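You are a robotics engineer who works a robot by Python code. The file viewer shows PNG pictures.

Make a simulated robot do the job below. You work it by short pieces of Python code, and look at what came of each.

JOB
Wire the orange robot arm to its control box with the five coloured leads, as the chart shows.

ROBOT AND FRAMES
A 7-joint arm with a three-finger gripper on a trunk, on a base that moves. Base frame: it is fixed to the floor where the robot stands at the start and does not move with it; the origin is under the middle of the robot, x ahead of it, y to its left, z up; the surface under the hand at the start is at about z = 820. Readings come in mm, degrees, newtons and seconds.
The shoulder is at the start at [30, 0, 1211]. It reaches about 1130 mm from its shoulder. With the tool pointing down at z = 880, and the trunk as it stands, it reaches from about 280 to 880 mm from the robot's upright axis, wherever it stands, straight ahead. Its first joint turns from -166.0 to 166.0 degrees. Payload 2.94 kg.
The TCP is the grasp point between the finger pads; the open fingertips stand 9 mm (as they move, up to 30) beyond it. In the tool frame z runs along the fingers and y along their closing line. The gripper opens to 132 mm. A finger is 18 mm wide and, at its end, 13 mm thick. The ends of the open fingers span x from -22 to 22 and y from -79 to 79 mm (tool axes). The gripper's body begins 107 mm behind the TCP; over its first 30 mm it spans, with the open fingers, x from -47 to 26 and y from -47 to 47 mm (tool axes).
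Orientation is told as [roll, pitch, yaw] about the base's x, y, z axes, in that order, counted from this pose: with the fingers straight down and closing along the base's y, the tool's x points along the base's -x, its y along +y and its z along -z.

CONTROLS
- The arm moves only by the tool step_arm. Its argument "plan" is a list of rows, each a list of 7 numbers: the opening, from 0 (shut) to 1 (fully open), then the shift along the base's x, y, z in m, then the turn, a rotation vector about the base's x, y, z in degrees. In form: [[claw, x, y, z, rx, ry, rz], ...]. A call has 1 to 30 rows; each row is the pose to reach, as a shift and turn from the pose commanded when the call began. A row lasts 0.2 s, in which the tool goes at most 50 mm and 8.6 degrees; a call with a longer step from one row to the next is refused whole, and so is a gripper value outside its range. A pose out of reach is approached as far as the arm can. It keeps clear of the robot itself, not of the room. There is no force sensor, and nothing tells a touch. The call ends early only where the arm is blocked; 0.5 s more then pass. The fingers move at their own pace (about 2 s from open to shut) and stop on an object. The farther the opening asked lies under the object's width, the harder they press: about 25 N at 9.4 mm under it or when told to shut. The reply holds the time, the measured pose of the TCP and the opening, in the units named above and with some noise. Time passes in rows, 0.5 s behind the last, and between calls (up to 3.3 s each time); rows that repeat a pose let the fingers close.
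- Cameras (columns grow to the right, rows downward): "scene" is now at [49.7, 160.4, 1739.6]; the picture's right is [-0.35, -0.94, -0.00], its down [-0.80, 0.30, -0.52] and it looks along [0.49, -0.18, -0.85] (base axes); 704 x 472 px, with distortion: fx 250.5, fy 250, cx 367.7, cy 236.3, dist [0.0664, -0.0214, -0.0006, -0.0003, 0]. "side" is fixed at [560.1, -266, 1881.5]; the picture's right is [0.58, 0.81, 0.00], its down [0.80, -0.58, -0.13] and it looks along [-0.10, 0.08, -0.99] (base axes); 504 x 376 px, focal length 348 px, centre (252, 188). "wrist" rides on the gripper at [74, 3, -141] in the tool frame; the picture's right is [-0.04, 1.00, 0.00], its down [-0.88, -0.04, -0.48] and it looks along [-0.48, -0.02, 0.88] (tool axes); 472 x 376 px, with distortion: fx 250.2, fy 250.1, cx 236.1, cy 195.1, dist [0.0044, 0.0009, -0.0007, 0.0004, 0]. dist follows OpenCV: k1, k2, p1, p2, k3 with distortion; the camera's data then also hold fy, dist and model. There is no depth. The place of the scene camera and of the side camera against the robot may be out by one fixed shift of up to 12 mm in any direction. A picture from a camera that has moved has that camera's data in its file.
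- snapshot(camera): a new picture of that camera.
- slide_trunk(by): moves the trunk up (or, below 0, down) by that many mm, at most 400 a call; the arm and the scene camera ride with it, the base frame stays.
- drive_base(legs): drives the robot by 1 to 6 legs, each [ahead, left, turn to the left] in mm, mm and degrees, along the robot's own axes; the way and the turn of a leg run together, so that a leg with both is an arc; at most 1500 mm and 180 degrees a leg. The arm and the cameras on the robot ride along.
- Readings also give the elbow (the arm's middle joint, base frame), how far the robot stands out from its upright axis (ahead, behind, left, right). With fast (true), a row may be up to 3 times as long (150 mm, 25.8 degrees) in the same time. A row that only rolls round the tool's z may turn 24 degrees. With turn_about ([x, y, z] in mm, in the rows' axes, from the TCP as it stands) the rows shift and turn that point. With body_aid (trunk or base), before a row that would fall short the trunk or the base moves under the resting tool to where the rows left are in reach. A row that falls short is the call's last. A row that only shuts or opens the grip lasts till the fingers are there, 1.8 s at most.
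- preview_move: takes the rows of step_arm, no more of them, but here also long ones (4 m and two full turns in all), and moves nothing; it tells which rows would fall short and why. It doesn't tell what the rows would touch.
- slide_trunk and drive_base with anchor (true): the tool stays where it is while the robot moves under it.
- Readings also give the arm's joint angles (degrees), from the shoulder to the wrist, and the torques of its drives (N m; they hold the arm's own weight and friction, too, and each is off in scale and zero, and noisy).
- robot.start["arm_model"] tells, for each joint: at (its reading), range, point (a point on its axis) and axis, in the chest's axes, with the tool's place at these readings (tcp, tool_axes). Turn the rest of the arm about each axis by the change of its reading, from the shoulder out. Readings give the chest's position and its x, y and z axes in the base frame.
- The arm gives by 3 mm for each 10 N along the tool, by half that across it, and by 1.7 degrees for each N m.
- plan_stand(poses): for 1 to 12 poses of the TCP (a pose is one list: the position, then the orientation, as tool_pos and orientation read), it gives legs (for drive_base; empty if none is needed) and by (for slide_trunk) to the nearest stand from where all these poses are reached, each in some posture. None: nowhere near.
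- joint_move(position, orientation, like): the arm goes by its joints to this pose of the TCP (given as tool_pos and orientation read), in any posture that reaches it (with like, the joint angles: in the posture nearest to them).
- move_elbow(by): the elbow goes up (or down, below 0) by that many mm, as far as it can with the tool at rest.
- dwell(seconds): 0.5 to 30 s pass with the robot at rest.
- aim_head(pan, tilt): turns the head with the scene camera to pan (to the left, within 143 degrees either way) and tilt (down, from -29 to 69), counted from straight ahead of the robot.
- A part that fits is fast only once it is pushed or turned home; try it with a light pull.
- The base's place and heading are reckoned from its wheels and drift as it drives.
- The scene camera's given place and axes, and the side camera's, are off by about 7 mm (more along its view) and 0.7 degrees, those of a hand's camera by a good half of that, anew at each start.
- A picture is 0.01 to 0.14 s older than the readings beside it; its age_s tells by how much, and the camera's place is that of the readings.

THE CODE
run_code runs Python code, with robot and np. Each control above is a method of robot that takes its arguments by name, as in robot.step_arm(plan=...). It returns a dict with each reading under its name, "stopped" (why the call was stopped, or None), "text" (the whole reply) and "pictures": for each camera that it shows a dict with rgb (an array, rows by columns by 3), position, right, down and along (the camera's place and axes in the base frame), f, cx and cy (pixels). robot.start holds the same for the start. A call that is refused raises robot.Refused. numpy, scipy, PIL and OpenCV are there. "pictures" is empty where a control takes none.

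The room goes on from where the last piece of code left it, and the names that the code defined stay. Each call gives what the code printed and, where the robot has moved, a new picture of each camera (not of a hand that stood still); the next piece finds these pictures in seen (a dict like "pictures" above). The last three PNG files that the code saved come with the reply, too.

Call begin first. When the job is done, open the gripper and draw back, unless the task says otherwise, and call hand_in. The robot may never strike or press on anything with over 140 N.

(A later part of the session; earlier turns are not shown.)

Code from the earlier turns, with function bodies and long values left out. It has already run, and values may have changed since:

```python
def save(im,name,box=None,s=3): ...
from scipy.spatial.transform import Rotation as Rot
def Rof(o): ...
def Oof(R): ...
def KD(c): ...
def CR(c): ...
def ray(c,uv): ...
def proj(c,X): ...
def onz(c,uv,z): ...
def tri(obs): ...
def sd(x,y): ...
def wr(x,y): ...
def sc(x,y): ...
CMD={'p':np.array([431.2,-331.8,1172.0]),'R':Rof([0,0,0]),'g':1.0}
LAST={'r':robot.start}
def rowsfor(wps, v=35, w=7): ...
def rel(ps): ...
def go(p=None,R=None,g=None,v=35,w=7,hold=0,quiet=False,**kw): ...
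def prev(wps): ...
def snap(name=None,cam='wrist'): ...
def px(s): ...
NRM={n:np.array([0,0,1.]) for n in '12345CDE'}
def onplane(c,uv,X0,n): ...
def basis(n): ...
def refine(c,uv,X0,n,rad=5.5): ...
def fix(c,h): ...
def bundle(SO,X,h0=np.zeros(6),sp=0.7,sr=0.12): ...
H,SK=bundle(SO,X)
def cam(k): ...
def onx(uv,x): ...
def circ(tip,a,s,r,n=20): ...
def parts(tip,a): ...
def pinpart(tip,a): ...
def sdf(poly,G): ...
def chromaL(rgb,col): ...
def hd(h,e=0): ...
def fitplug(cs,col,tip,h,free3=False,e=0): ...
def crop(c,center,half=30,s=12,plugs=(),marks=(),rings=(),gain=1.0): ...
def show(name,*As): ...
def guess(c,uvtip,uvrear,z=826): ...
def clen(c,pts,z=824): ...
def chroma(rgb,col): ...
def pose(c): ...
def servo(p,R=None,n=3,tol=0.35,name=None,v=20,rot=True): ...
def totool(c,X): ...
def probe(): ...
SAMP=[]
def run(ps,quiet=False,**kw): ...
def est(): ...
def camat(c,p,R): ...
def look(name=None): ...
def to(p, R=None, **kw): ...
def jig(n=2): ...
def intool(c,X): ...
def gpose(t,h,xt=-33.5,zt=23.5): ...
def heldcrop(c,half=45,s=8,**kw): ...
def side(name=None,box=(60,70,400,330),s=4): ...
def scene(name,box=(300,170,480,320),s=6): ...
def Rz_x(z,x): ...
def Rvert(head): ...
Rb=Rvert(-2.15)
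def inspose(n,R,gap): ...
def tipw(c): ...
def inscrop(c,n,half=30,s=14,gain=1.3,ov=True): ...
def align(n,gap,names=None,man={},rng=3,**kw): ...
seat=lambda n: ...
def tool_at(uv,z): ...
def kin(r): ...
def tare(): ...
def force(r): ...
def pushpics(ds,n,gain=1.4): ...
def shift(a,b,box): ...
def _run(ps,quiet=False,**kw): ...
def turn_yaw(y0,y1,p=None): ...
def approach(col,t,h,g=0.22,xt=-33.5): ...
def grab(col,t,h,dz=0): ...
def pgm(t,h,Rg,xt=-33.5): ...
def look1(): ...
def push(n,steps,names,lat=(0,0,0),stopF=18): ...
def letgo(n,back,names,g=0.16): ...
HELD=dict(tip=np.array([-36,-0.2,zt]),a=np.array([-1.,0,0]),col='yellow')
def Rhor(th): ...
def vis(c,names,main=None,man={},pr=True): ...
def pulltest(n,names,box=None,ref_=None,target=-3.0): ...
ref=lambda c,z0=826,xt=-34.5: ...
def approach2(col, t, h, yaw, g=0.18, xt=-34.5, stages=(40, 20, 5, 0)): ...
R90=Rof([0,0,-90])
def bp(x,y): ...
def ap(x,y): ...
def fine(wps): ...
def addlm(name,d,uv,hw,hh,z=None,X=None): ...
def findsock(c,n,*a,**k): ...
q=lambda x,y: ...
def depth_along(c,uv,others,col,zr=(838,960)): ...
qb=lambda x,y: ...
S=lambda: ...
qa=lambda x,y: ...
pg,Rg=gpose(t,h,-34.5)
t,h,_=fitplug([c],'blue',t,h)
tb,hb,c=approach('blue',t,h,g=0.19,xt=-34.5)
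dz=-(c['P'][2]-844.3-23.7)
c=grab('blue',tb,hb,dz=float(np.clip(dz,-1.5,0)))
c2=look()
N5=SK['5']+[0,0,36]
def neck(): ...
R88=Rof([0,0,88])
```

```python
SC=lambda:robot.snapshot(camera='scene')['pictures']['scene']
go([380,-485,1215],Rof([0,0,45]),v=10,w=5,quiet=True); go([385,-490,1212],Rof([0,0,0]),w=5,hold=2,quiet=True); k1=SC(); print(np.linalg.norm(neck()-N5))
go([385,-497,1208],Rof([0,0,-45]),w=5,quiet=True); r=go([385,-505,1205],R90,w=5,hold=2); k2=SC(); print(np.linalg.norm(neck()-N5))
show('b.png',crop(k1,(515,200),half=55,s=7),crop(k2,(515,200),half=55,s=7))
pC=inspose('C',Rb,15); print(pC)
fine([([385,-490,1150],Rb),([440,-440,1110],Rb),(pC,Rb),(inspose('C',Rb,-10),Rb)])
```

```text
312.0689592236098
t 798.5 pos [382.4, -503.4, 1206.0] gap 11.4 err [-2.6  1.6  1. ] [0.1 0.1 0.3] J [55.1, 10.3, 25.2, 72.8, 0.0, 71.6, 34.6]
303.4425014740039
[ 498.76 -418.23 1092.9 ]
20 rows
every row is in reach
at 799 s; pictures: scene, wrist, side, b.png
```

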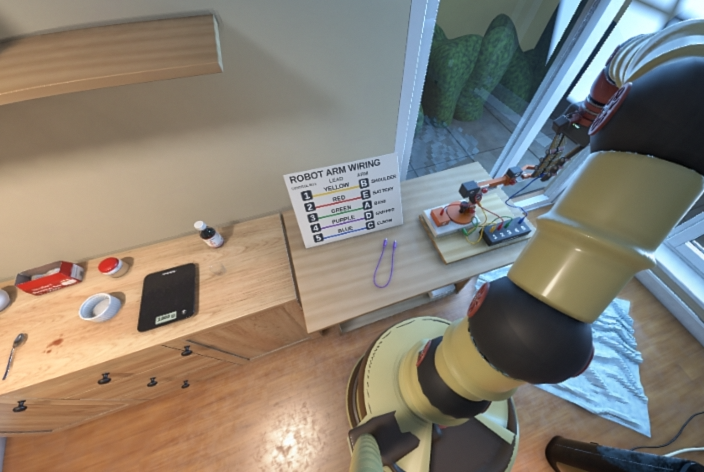

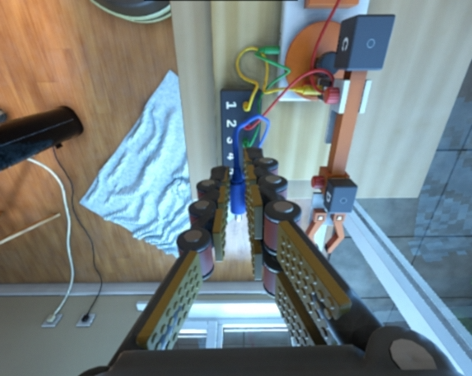

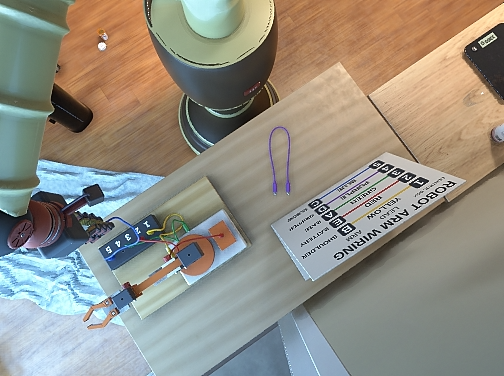

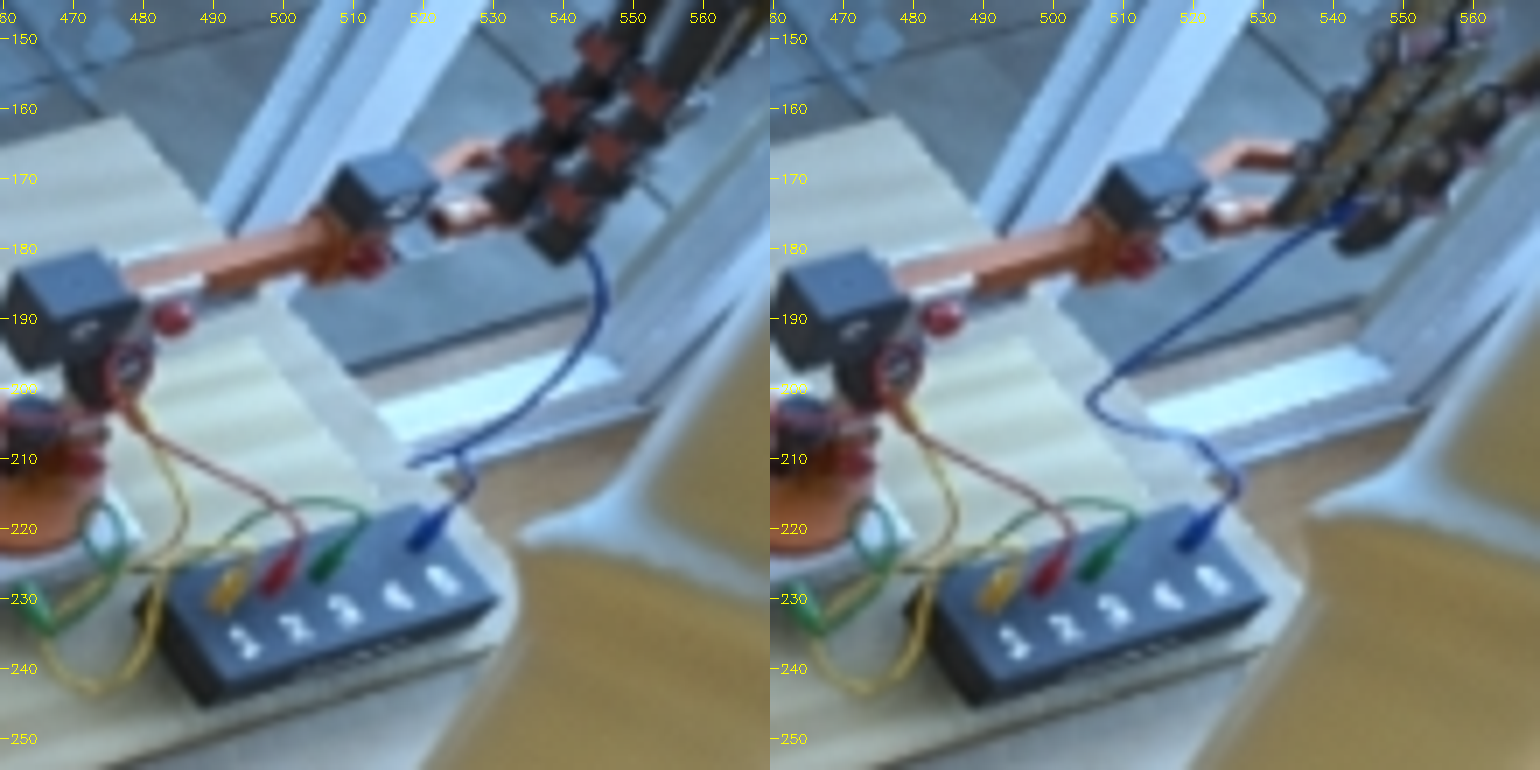

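```python
Rh=Rot.from_matrix([R90,Rb]).mean().as_matrix()
go([382,-497,1178],Rh,v=10,w=4,hold=1,quiet=True); k1=SC(); print(np.linalg.norm(neck()-N5))
r=go([385,-485,1148],Rb,v=10,w=4,hold=2); k2=SC(); print(np.linalg.norm(neck()-N5))
show('b.png',crop(k1,(515,200),half=55,s=7),crop(k2,(515,200),half=55,s=7)); SAMP.clear(); c=look(); save(c,'a.png',None,2)
```

```text
298.341733140197
t 806.1 pos [384.8, -485.0, 1147.8] gap 11.4 err [-0.2  0.  -0.2] [0.1  0.03 0.15] J [79.9, 11.2, 45.1, 96.5, 100.8, 84.6, 26.6]
287.7446593194752
at 806 s; pictures: scene, wrist, side, b.png, a.png
```

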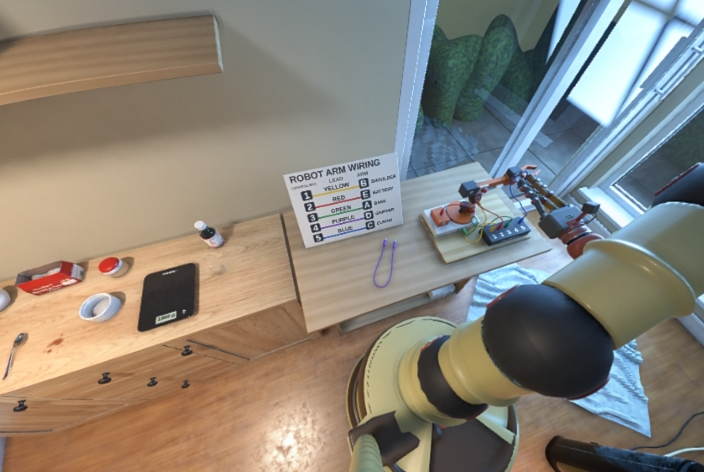

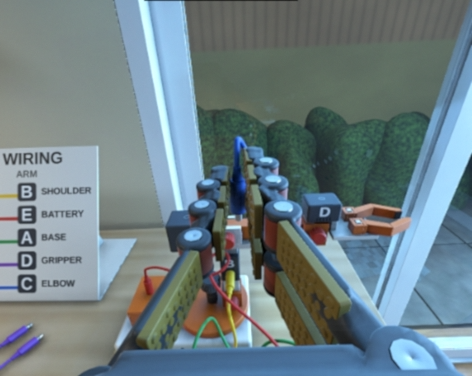

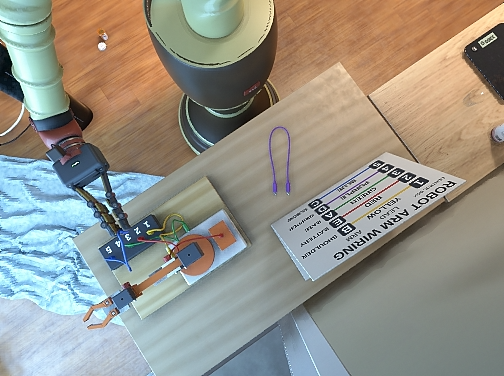

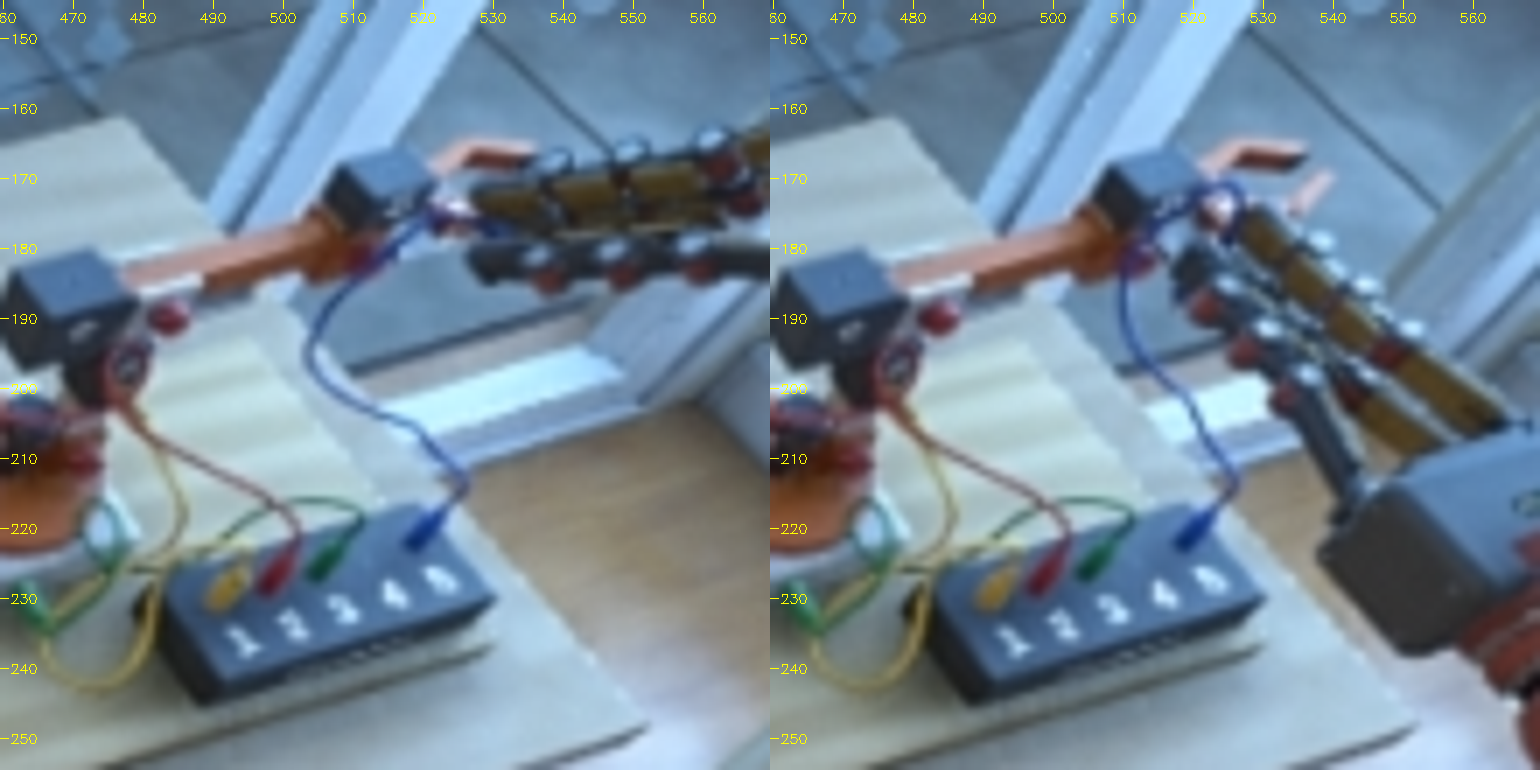

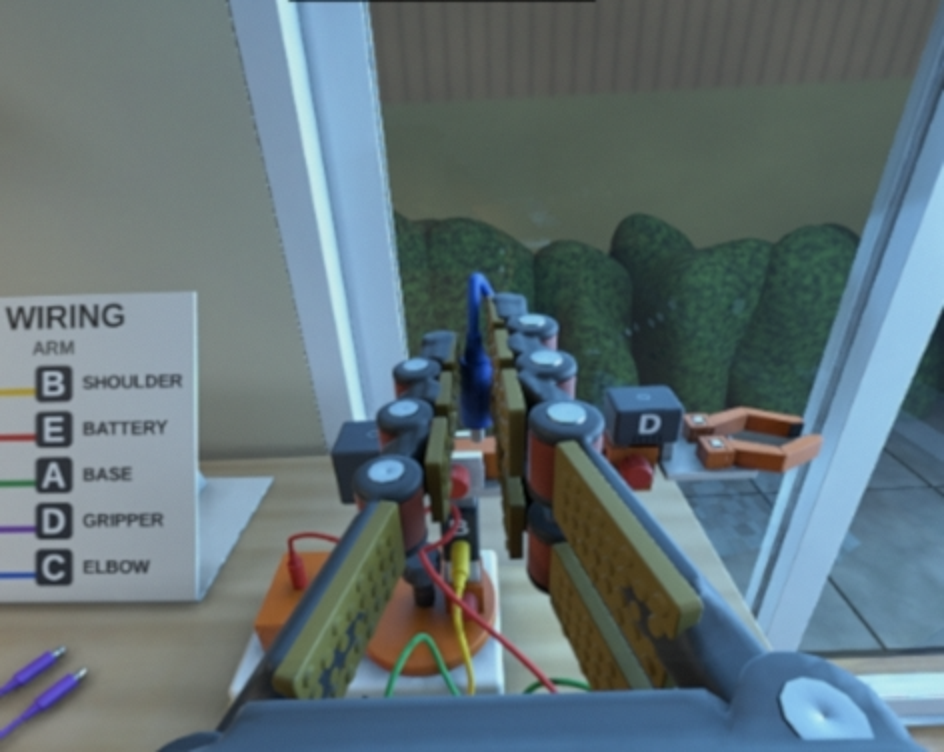

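```python
go([435,-440,1115],Rb,v=8,hold=2,quiet=True); k1=SC(); look(); print(np.linalg.norm(neck()-N5))
r=go([470,-419,1096],Rb,v=6,hold=2); k2=SC(); c=look(); print(np.linalg.norm(neck()-N5))
show('b.png',crop(k1,(495,200),half=55,s=7),crop(k2,(495,200),half=55,s=7)); save(c,'a.png',(130,80,400,330),4); side('c.png',box=(80,180,240,320),s=6)
```

```text
293.559175771158
t 810.7 pos [468.1, -416.5, 1099.0] gap 11.4 err [-1.9  2.5  3. ] [0.07 0.08 0.15] J [67.6, 12.1, 49.9, 99.0, 113.2, 82.3, 17.4]
303.87906460139783
at 811 s; pictures: scene, wrist, side, b.png, a.png, c.png
```

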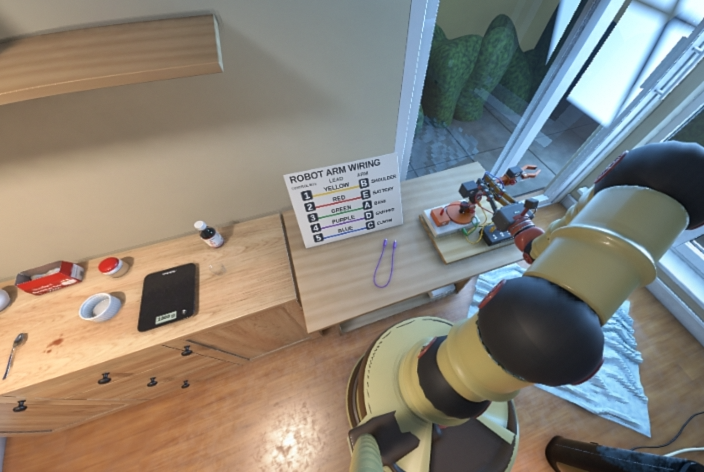

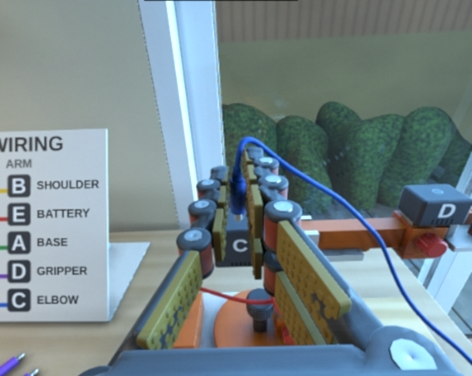

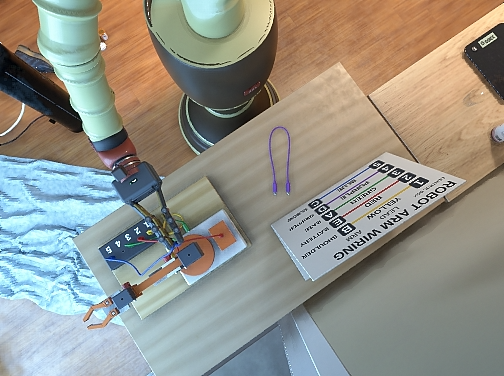

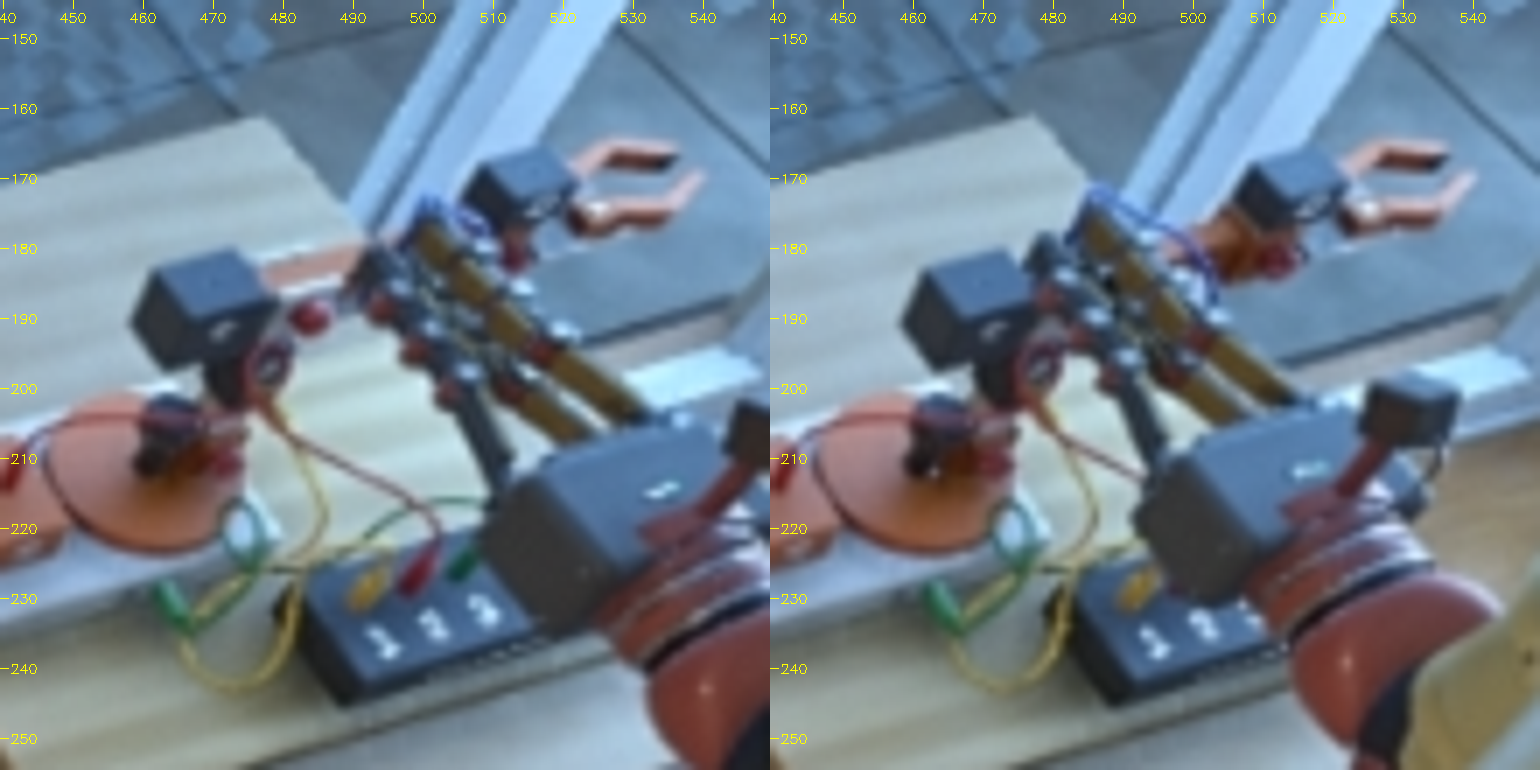

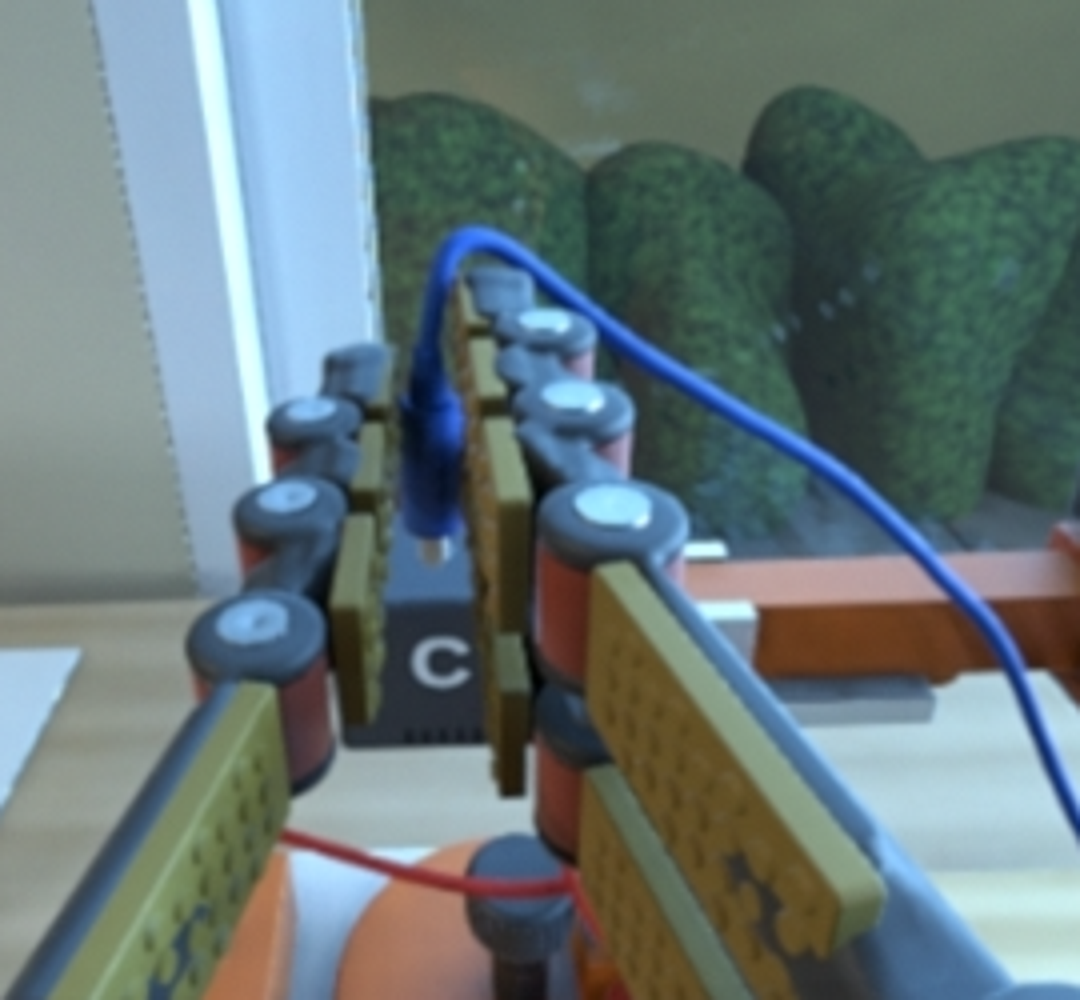

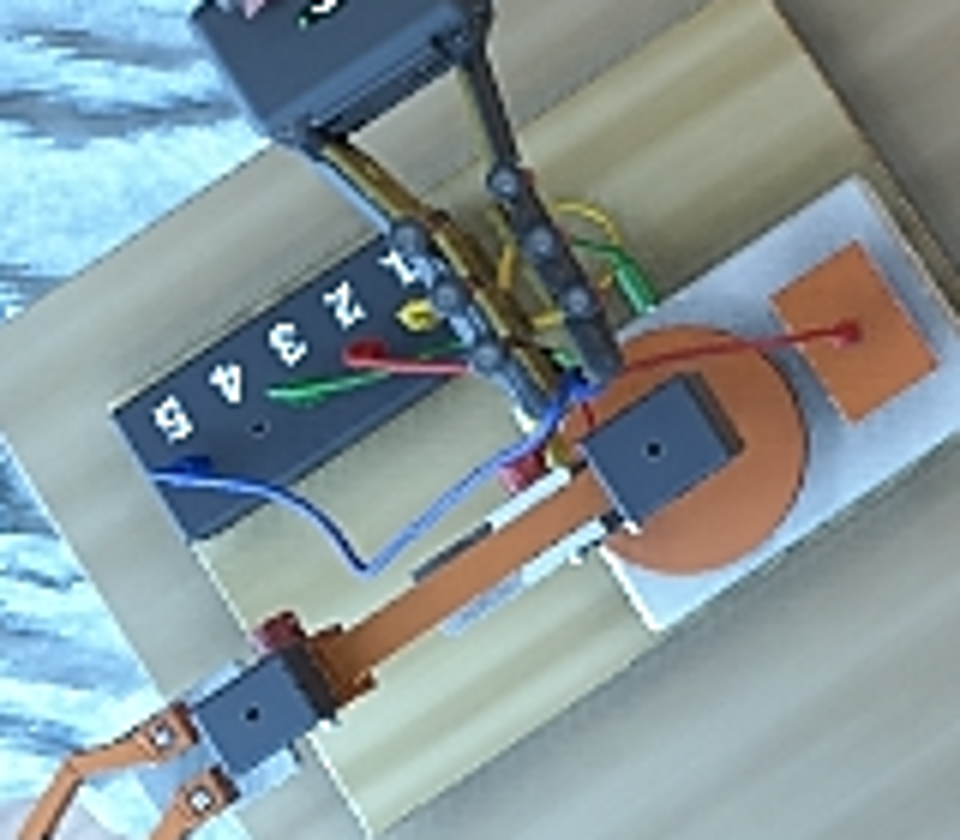

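```python
views=[]
for p in [[470,-500,1105],[480,-545,1125],[440,-500,1170],[490,-490,1160]]:
    go(p,Rb,v=12,hold=3,quiet=True); SAMP.clear(); look(); jig(2); v_=look(); views.append(v_); print(np.linalg.norm(neck()-N5).round(), v_['P'])
ims=[]
for n in 'CD':
    ob=[]
    for v_ in views:
        pr=proj(v_,SK[n]).ravel()
        if not(12<pr[0]<460 and 12<pr[1]<364): continue
        u,s=findsock(v_,n); print(n,u,pr,round(s,2)); ims.append(crop(v_,pr,half=15,s=6,rings=[(SK[n],NRM[n])],gain=1.3))
        if s>0.7: ob.append((v_,u))
    if len(ob)>1: print(n,tri(ob),SK[n])
show('a.png',*ims)
```

```text
262.0 [ 468.46 -499.14 1104.09]
265.0 [ 476.76 -543.91 1125.62]
308.0 [ 437.6  -498.67 1169.6 ]
319.0 [ 486.62 -488.42 1159.06]
C [152.01 229.02] [150.45 230.29] 0.94
C [106.29 255.96] [104.9  256.99] 0.96
C [170.12 258.75] [169.29 259.86] 0.89
C [168.65 288.39] [168.4  286.64] 0.18
C (array([ 523.7 , -419.93, 1043.42]), array([0.24, 0.2 , 0.21])) [ 522.55 -418.92 1043.  ]
D [342.84 203.08] [342.5  204.16] 0.86
D [291.39 231.67] [292.62 232.72] 0.41
D [322.42 239.22] [321.89 240.57] 0.87
D [352.73 263.49] [352.65 264.7 ] 0.93
D (array([ 518.02, -594.29, 1063.04]), array([0.04, 0.33, 0.3 ])) [ 516.22 -593.23 1063.01]
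at 823 s; pictures: scene, wrist, side, a.png
```

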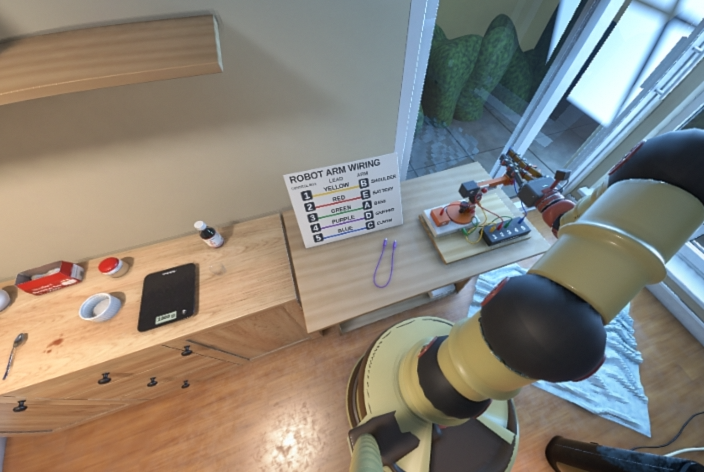

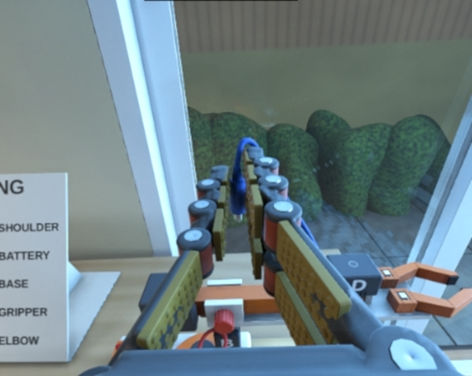

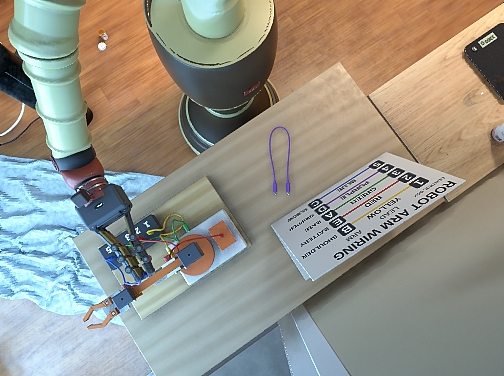

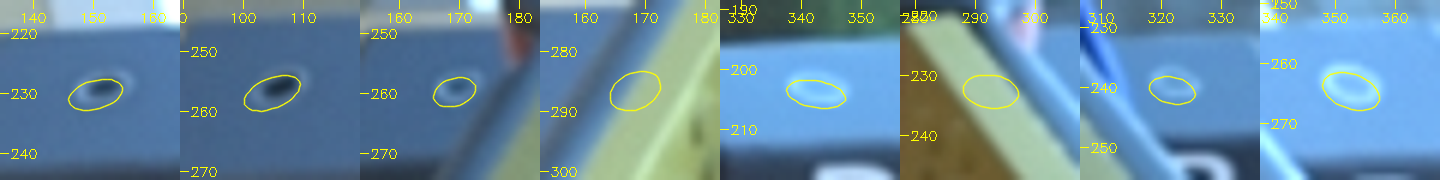

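```python
SK0={k:v.copy() for k,v in SK.items()}
SK['C']=np.array([523.7,-419.9,1043.5]); SK['D']=np.array([517.7,-594.2,1063.3])
go([478,-450,1112],Rb,v=10,quiet=True); SAMP.clear(); look()
to(inspose('C',Rb,18)+[-12,-5,0],Rb,v=6); look(); to(inspose('C',Rb,14),Rb,v=4); look(); print(np.linalg.norm(neck()-N5))
d=align('C',9,['C']); jig(1); c=look(); d=vis(c,['C'],'C'); print(tipw(d)-SK['C'])
show('a.png',inscrop(d,'C',half=24,s=16),inscrop(d,'C',half=24,s=16,ov=False,gain=1.6)); side('c.png',box=(80,180,240,320),s=6)
```

```text
312.851725436665
  sock C [237.61 234.29] pred [238.68 235.29] q 0.91
  corr [-0.5  -0.76 -0.63 -0.03  0.03 -0.01]
tip-sock [-0.25 -0.7  13.83] move [ 0.25  0.7  -4.83]
  sock C [237.66 231.  ] pred [239.46 231.44] q 0.87
  corr [-0.26 -1.33 -0.32 -0.05  0.02 -0.02]
[ 0.53 -0.54  9.96]
at 829 s; pictures: scene, wrist, side, a.png, c.png
```

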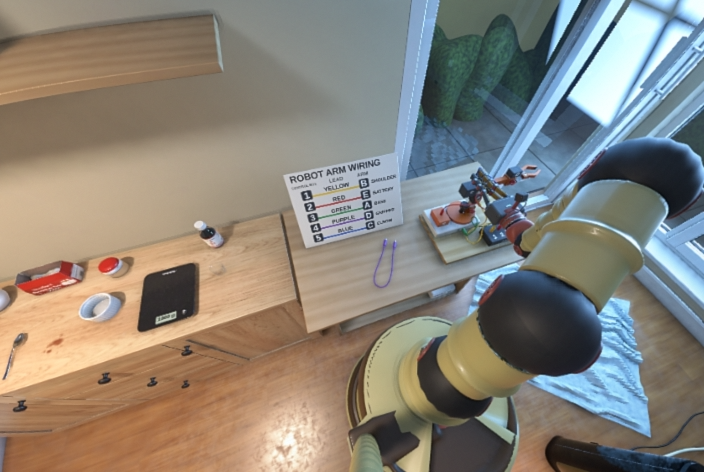

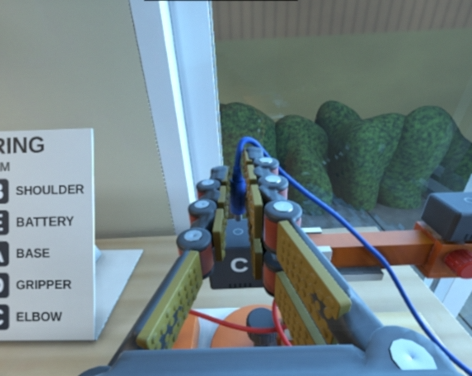

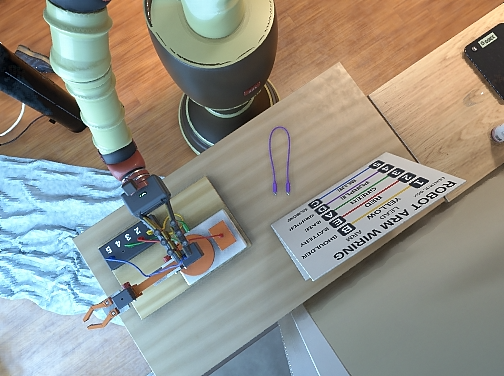

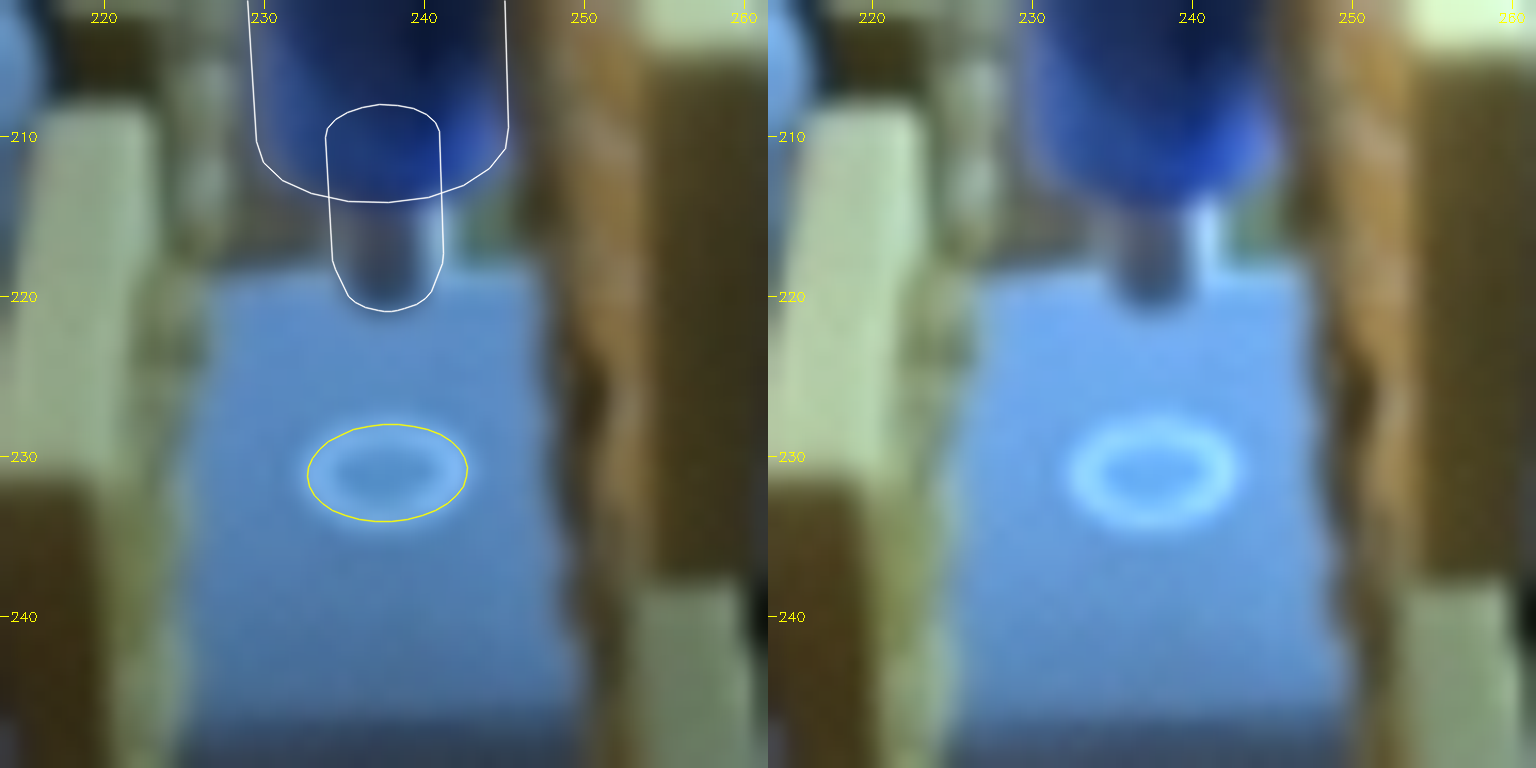

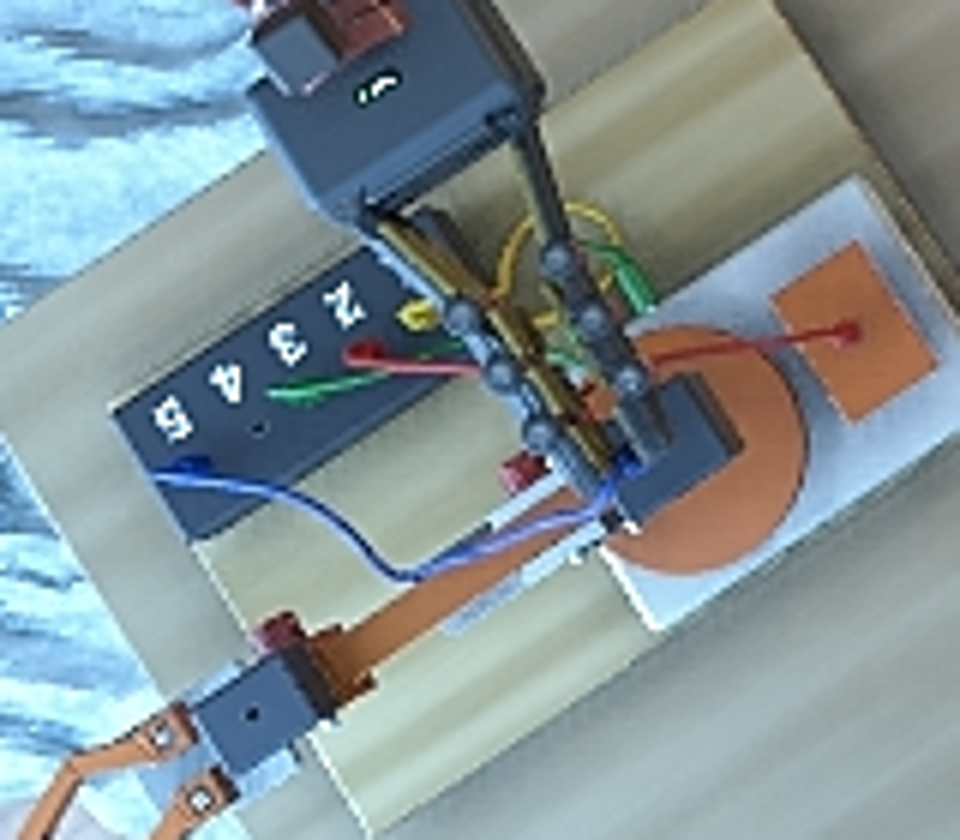

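```python
d=align('C',5,['C']); jig(1); c=look(); d=vis(c,['C'],'C'); e=tipw(d)-SK['C']; print(e)
def onx(c,uv,x):
    o,v=ray(c,uv); return o+v*(x-o[0])/v[0]
uv=np.round(proj(d,SK['C']).ravel()+[1,34]); addlm('tC',d,uv,10,10,X=onx(d,uv,504.5)); print(SK['tC'])
LM=['tC']; s0=S(); tare()
ds=push('C',[3,3,2.5],LM,lat=[-e[0]*.8,-e[1]*.8,0],stopF=7)
pushpics(ds,'C',1.5); show('b.png',crop(d,(238,240),half=45,s=7,marks=[SK['tC']]))
```

```text
sock C [237.67 231.01] pred [239.46 231.44] q 0.87
  corr [-0.26 -1.32 -0.31 -0.05  0.02 -0.02]
tip-sock [ 0.54 -0.54  9.97] move [-0.54  0.54 -4.97]
  sock C [237.55 225.43] pred [239.02 225.46] q 0.90
  corr [-0.07 -1.1  -0.06 -0.03  0.   -0.02]
[ 0.11 -0.42  4.84]
[ 504.5  -419.33 1026.31]
step 3.0 depth -1.47 lat [0.   0.53 0.  ] Fax 0.4 F [-0.83  0.45 -0.36] gap 11.4
step 3.0 depth 0.89 lat [-0.84  0.09  0.  ] Fax 1.3 F [-2.38  0.04 -1.34] gap 11.4
step 2.5 depth 3.07 lat [-0.37 -0.1   0.  ] Fax 3.7 F [ 0.88 -1.59 -3.71] gap 11.4
at 834 s; pictures: scene, wrist, side, a.png, b.png
```

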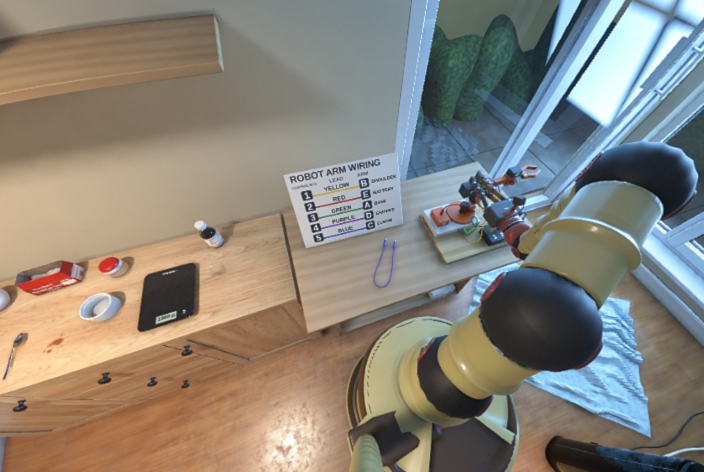

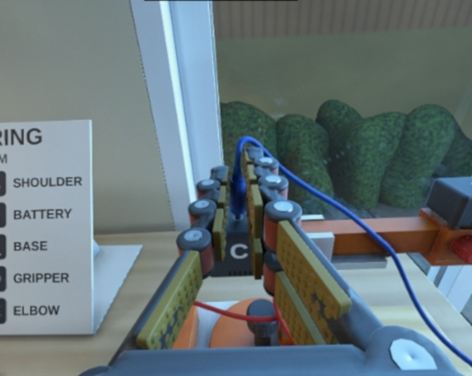

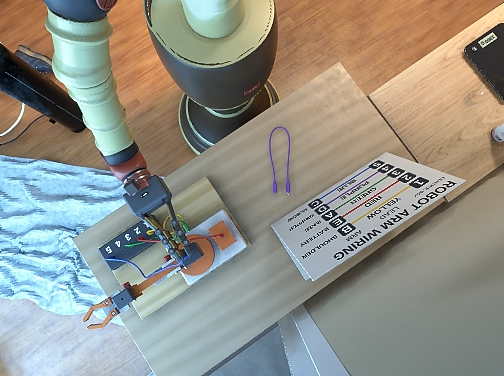

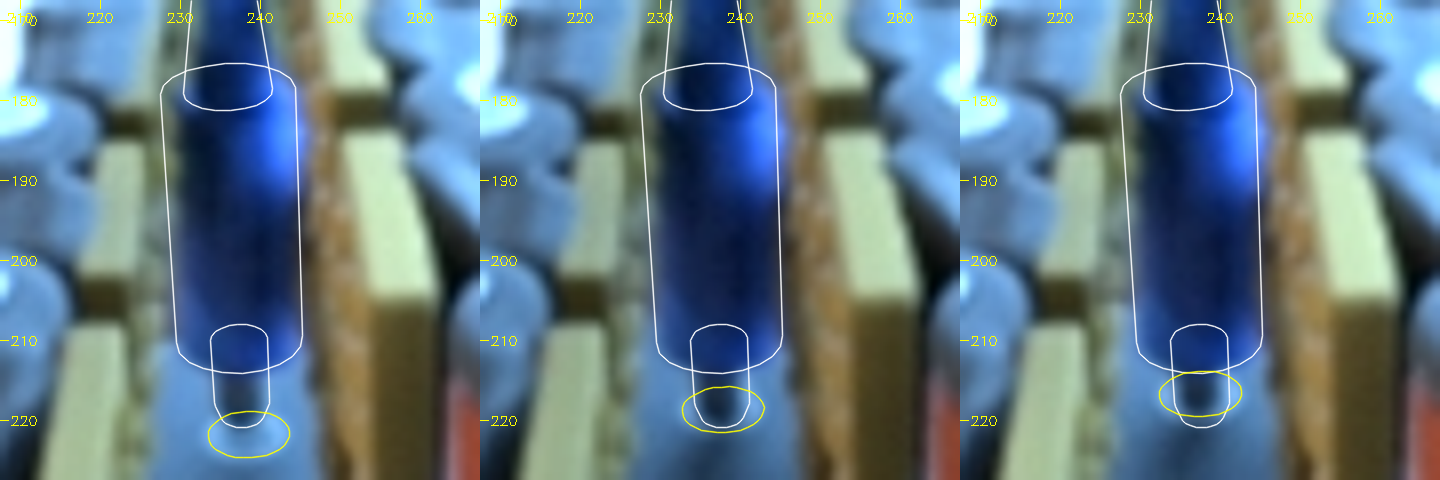

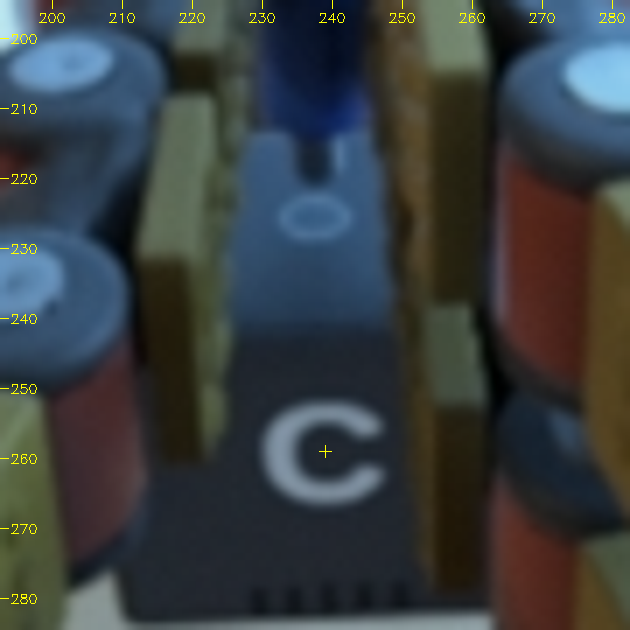

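```python
def push2(n,steps,LM,stopF=15.5):
    out=[]
    for s in steps:
        d=push(n,[s],LM,stopF=99)[0]; out.append(d); r=LAST['r']; fa=-force(r)@NRM[n]
        raw=np.array(r['tool_pos'])+Rof(r['orientation'])@HELD['tip']; dv=(tipw(d)-raw)@NRM[n]
        print('     vision-minus-reading %.1f'%dv)
        if fa>stopF or dv>3: print('stop'); break
    return out
ds=push2('C',[2.5,2.5,2,1.5,1.5,1.2,1.2,1.2,1.0,1.0],LM)
pushpics(ds[-3:],'C',1.5); print('arm shift in side picture',shift(s0,S(),(80,280,140,335)))
```

```text
step 2.5 depth 4.44 lat [-0.07 -0.2   0.  ] Fax 6.7 F [ 3.54 -2.88 -6.67] gap 11.4
     vision-minus-reading -1.2
step 2.5 depth 5.07 lat [ 0.24 -0.22  0.  ] Fax 7.8 F [ 1.49 -1.26 -7.84] gap 11.4
     vision-minus-reading -1.4
step 2.0 depth 6.08 lat [ 0.01 -0.23  0.  ] Fax 10.7 F [  3.07  -1.55 -10.68] gap 11.4
     vision-minus-reading -0.8
step 1.5 depth 7.92 lat [-0.18 -0.27  0.  ] Fax 7.6 F [ 0.36 -1.61 -7.61] gap 11.4
     vision-minus-reading -1.5
step 1.5 depth 9.89 lat [ 0.55 -0.15  0.  ] Fax 7.6 F [-0.05 -2.74 -7.56] gap 11.4
     vision-minus-reading -1.9
step 1.2 depth 9.65 lat [ 0.1  -0.19  0.  ] Fax 10.1 F [  1.86  -2.13 -10.15] gap 11.4
     vision-minus-reading -1.6
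step 1.2 depth 9.53 lat [ 0.13 -0.24  0.  ] Fax 12.2 F [  0.63  -2.   -12.19] gap 11.4
     vision-minus-reading -1.4
step 1.2 depth 9.92 lat [ 1.08 -0.34  0.  ] Fax 15.0 F [  0.71  -3.18 -15.  ] gap 11.4
     vision-minus-reading -1.6
step 1.0 depth 9.66 lat [ 0.79 -0.17  0.  ] Fax 17.0 F [  1.26  -3.57 -17.03] gap 11.4
     vision-minus-reading -0.7
stop
arm shift in side picture [-0.01  0.03]
at 840 s; pictures: scene, wrist, side, a.png
```

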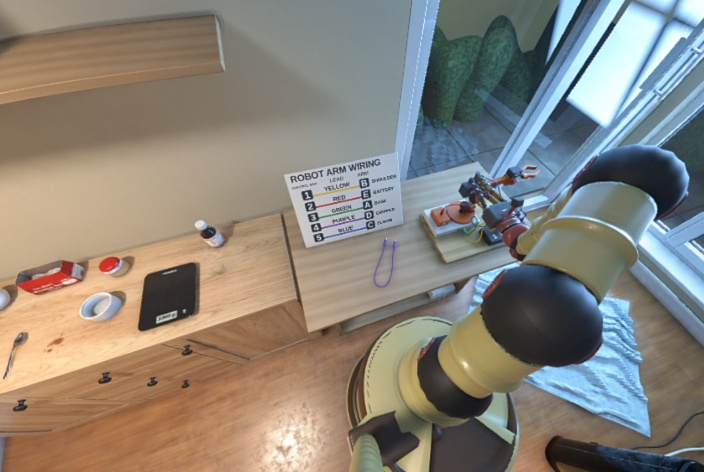

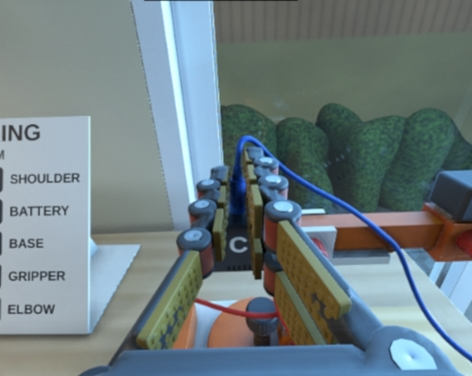

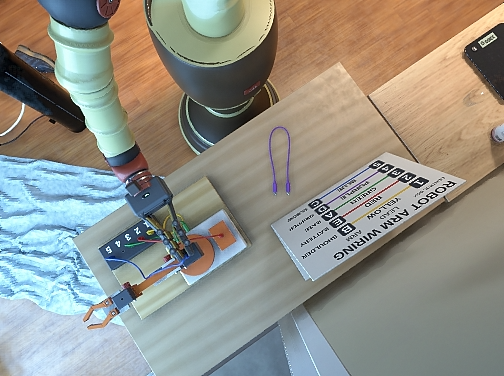

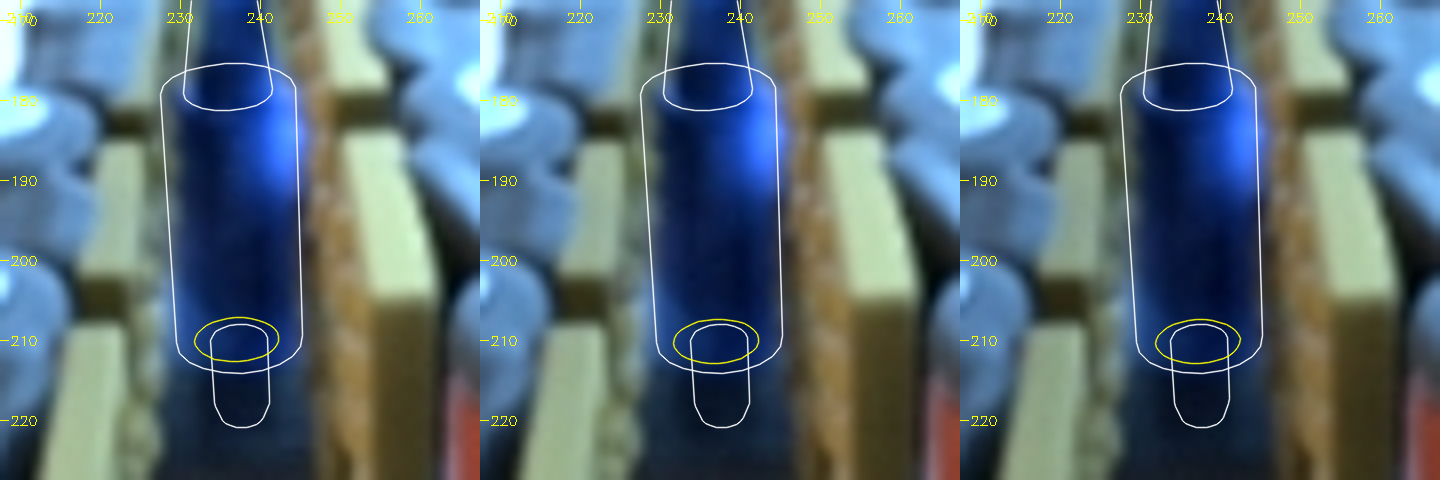

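```python
pulltest('C',LM,box=(227,232,250,256),ref_=ds[-1])
d=letgo('C',40,[]); side('b.png',box=(70,180,250,335),s=6); save(d,'c.png',(130,60,430,300),3)
```

```text
step -3.5 depth 9.84 lat [ 0.8  -0.24  0.  ] Fax 10.5 F [ -3.65  -3.21 -10.54] gap 11.4
   pic [0.05 0.08]
step -1.5 depth 9.84 lat [ 0.79 -0.22  0.  ] Fax 8.2 F [-3.31 -2.9  -8.2 ] gap 11.4
   pic [0.08 0.09]
step -1.0 depth 9.96 lat [ 0.9  -0.06  0.  ] Fax 5.7 F [-3.67 -2.42 -5.68] gap 11.4
   pic [0.12 0.1 ]
step -1.0 depth 9.93 lat [ 0.87 -0.05  0.  ] Fax 5.8 F [-1.55 -2.81 -5.82] gap 11.4
   pic [0.16 0.11]
step -0.8 depth 9.76 lat [ 0.65 -0.07  0.  ] Fax 2.8 F [-3.63 -0.2  -2.84] gap 11.4
   pic [0.25 0.14]
step -0.8 depth 9.78 lat [ 0.64 -0.07  0.  ] Fax 0.0 F [-2.36 -0.81 -0.  ] gap 11.4
   pic [0.27 0.12]
step -0.8 depth 9.76 lat [ 0.6  -0.01  0.  ] Fax 0.2 F [-2.43 -1.07 -0.16] gap 11.4
   pic [0.29 0.09]
step -0.8 depth 9.87 lat [0.65 0.04 0.  ] Fax -2.2 F [-4.07 -0.66  2.24] gap 11.4
   pic [0.34 0.09]
step 1.2 depth 9.95 lat [0.8  0.01 0.  ] Fax -0.5 F [-2.66  0.62  0.48] gap 11.4
at 850 s; pictures: scene, wrist, side, a.png, b.png, c.png
```

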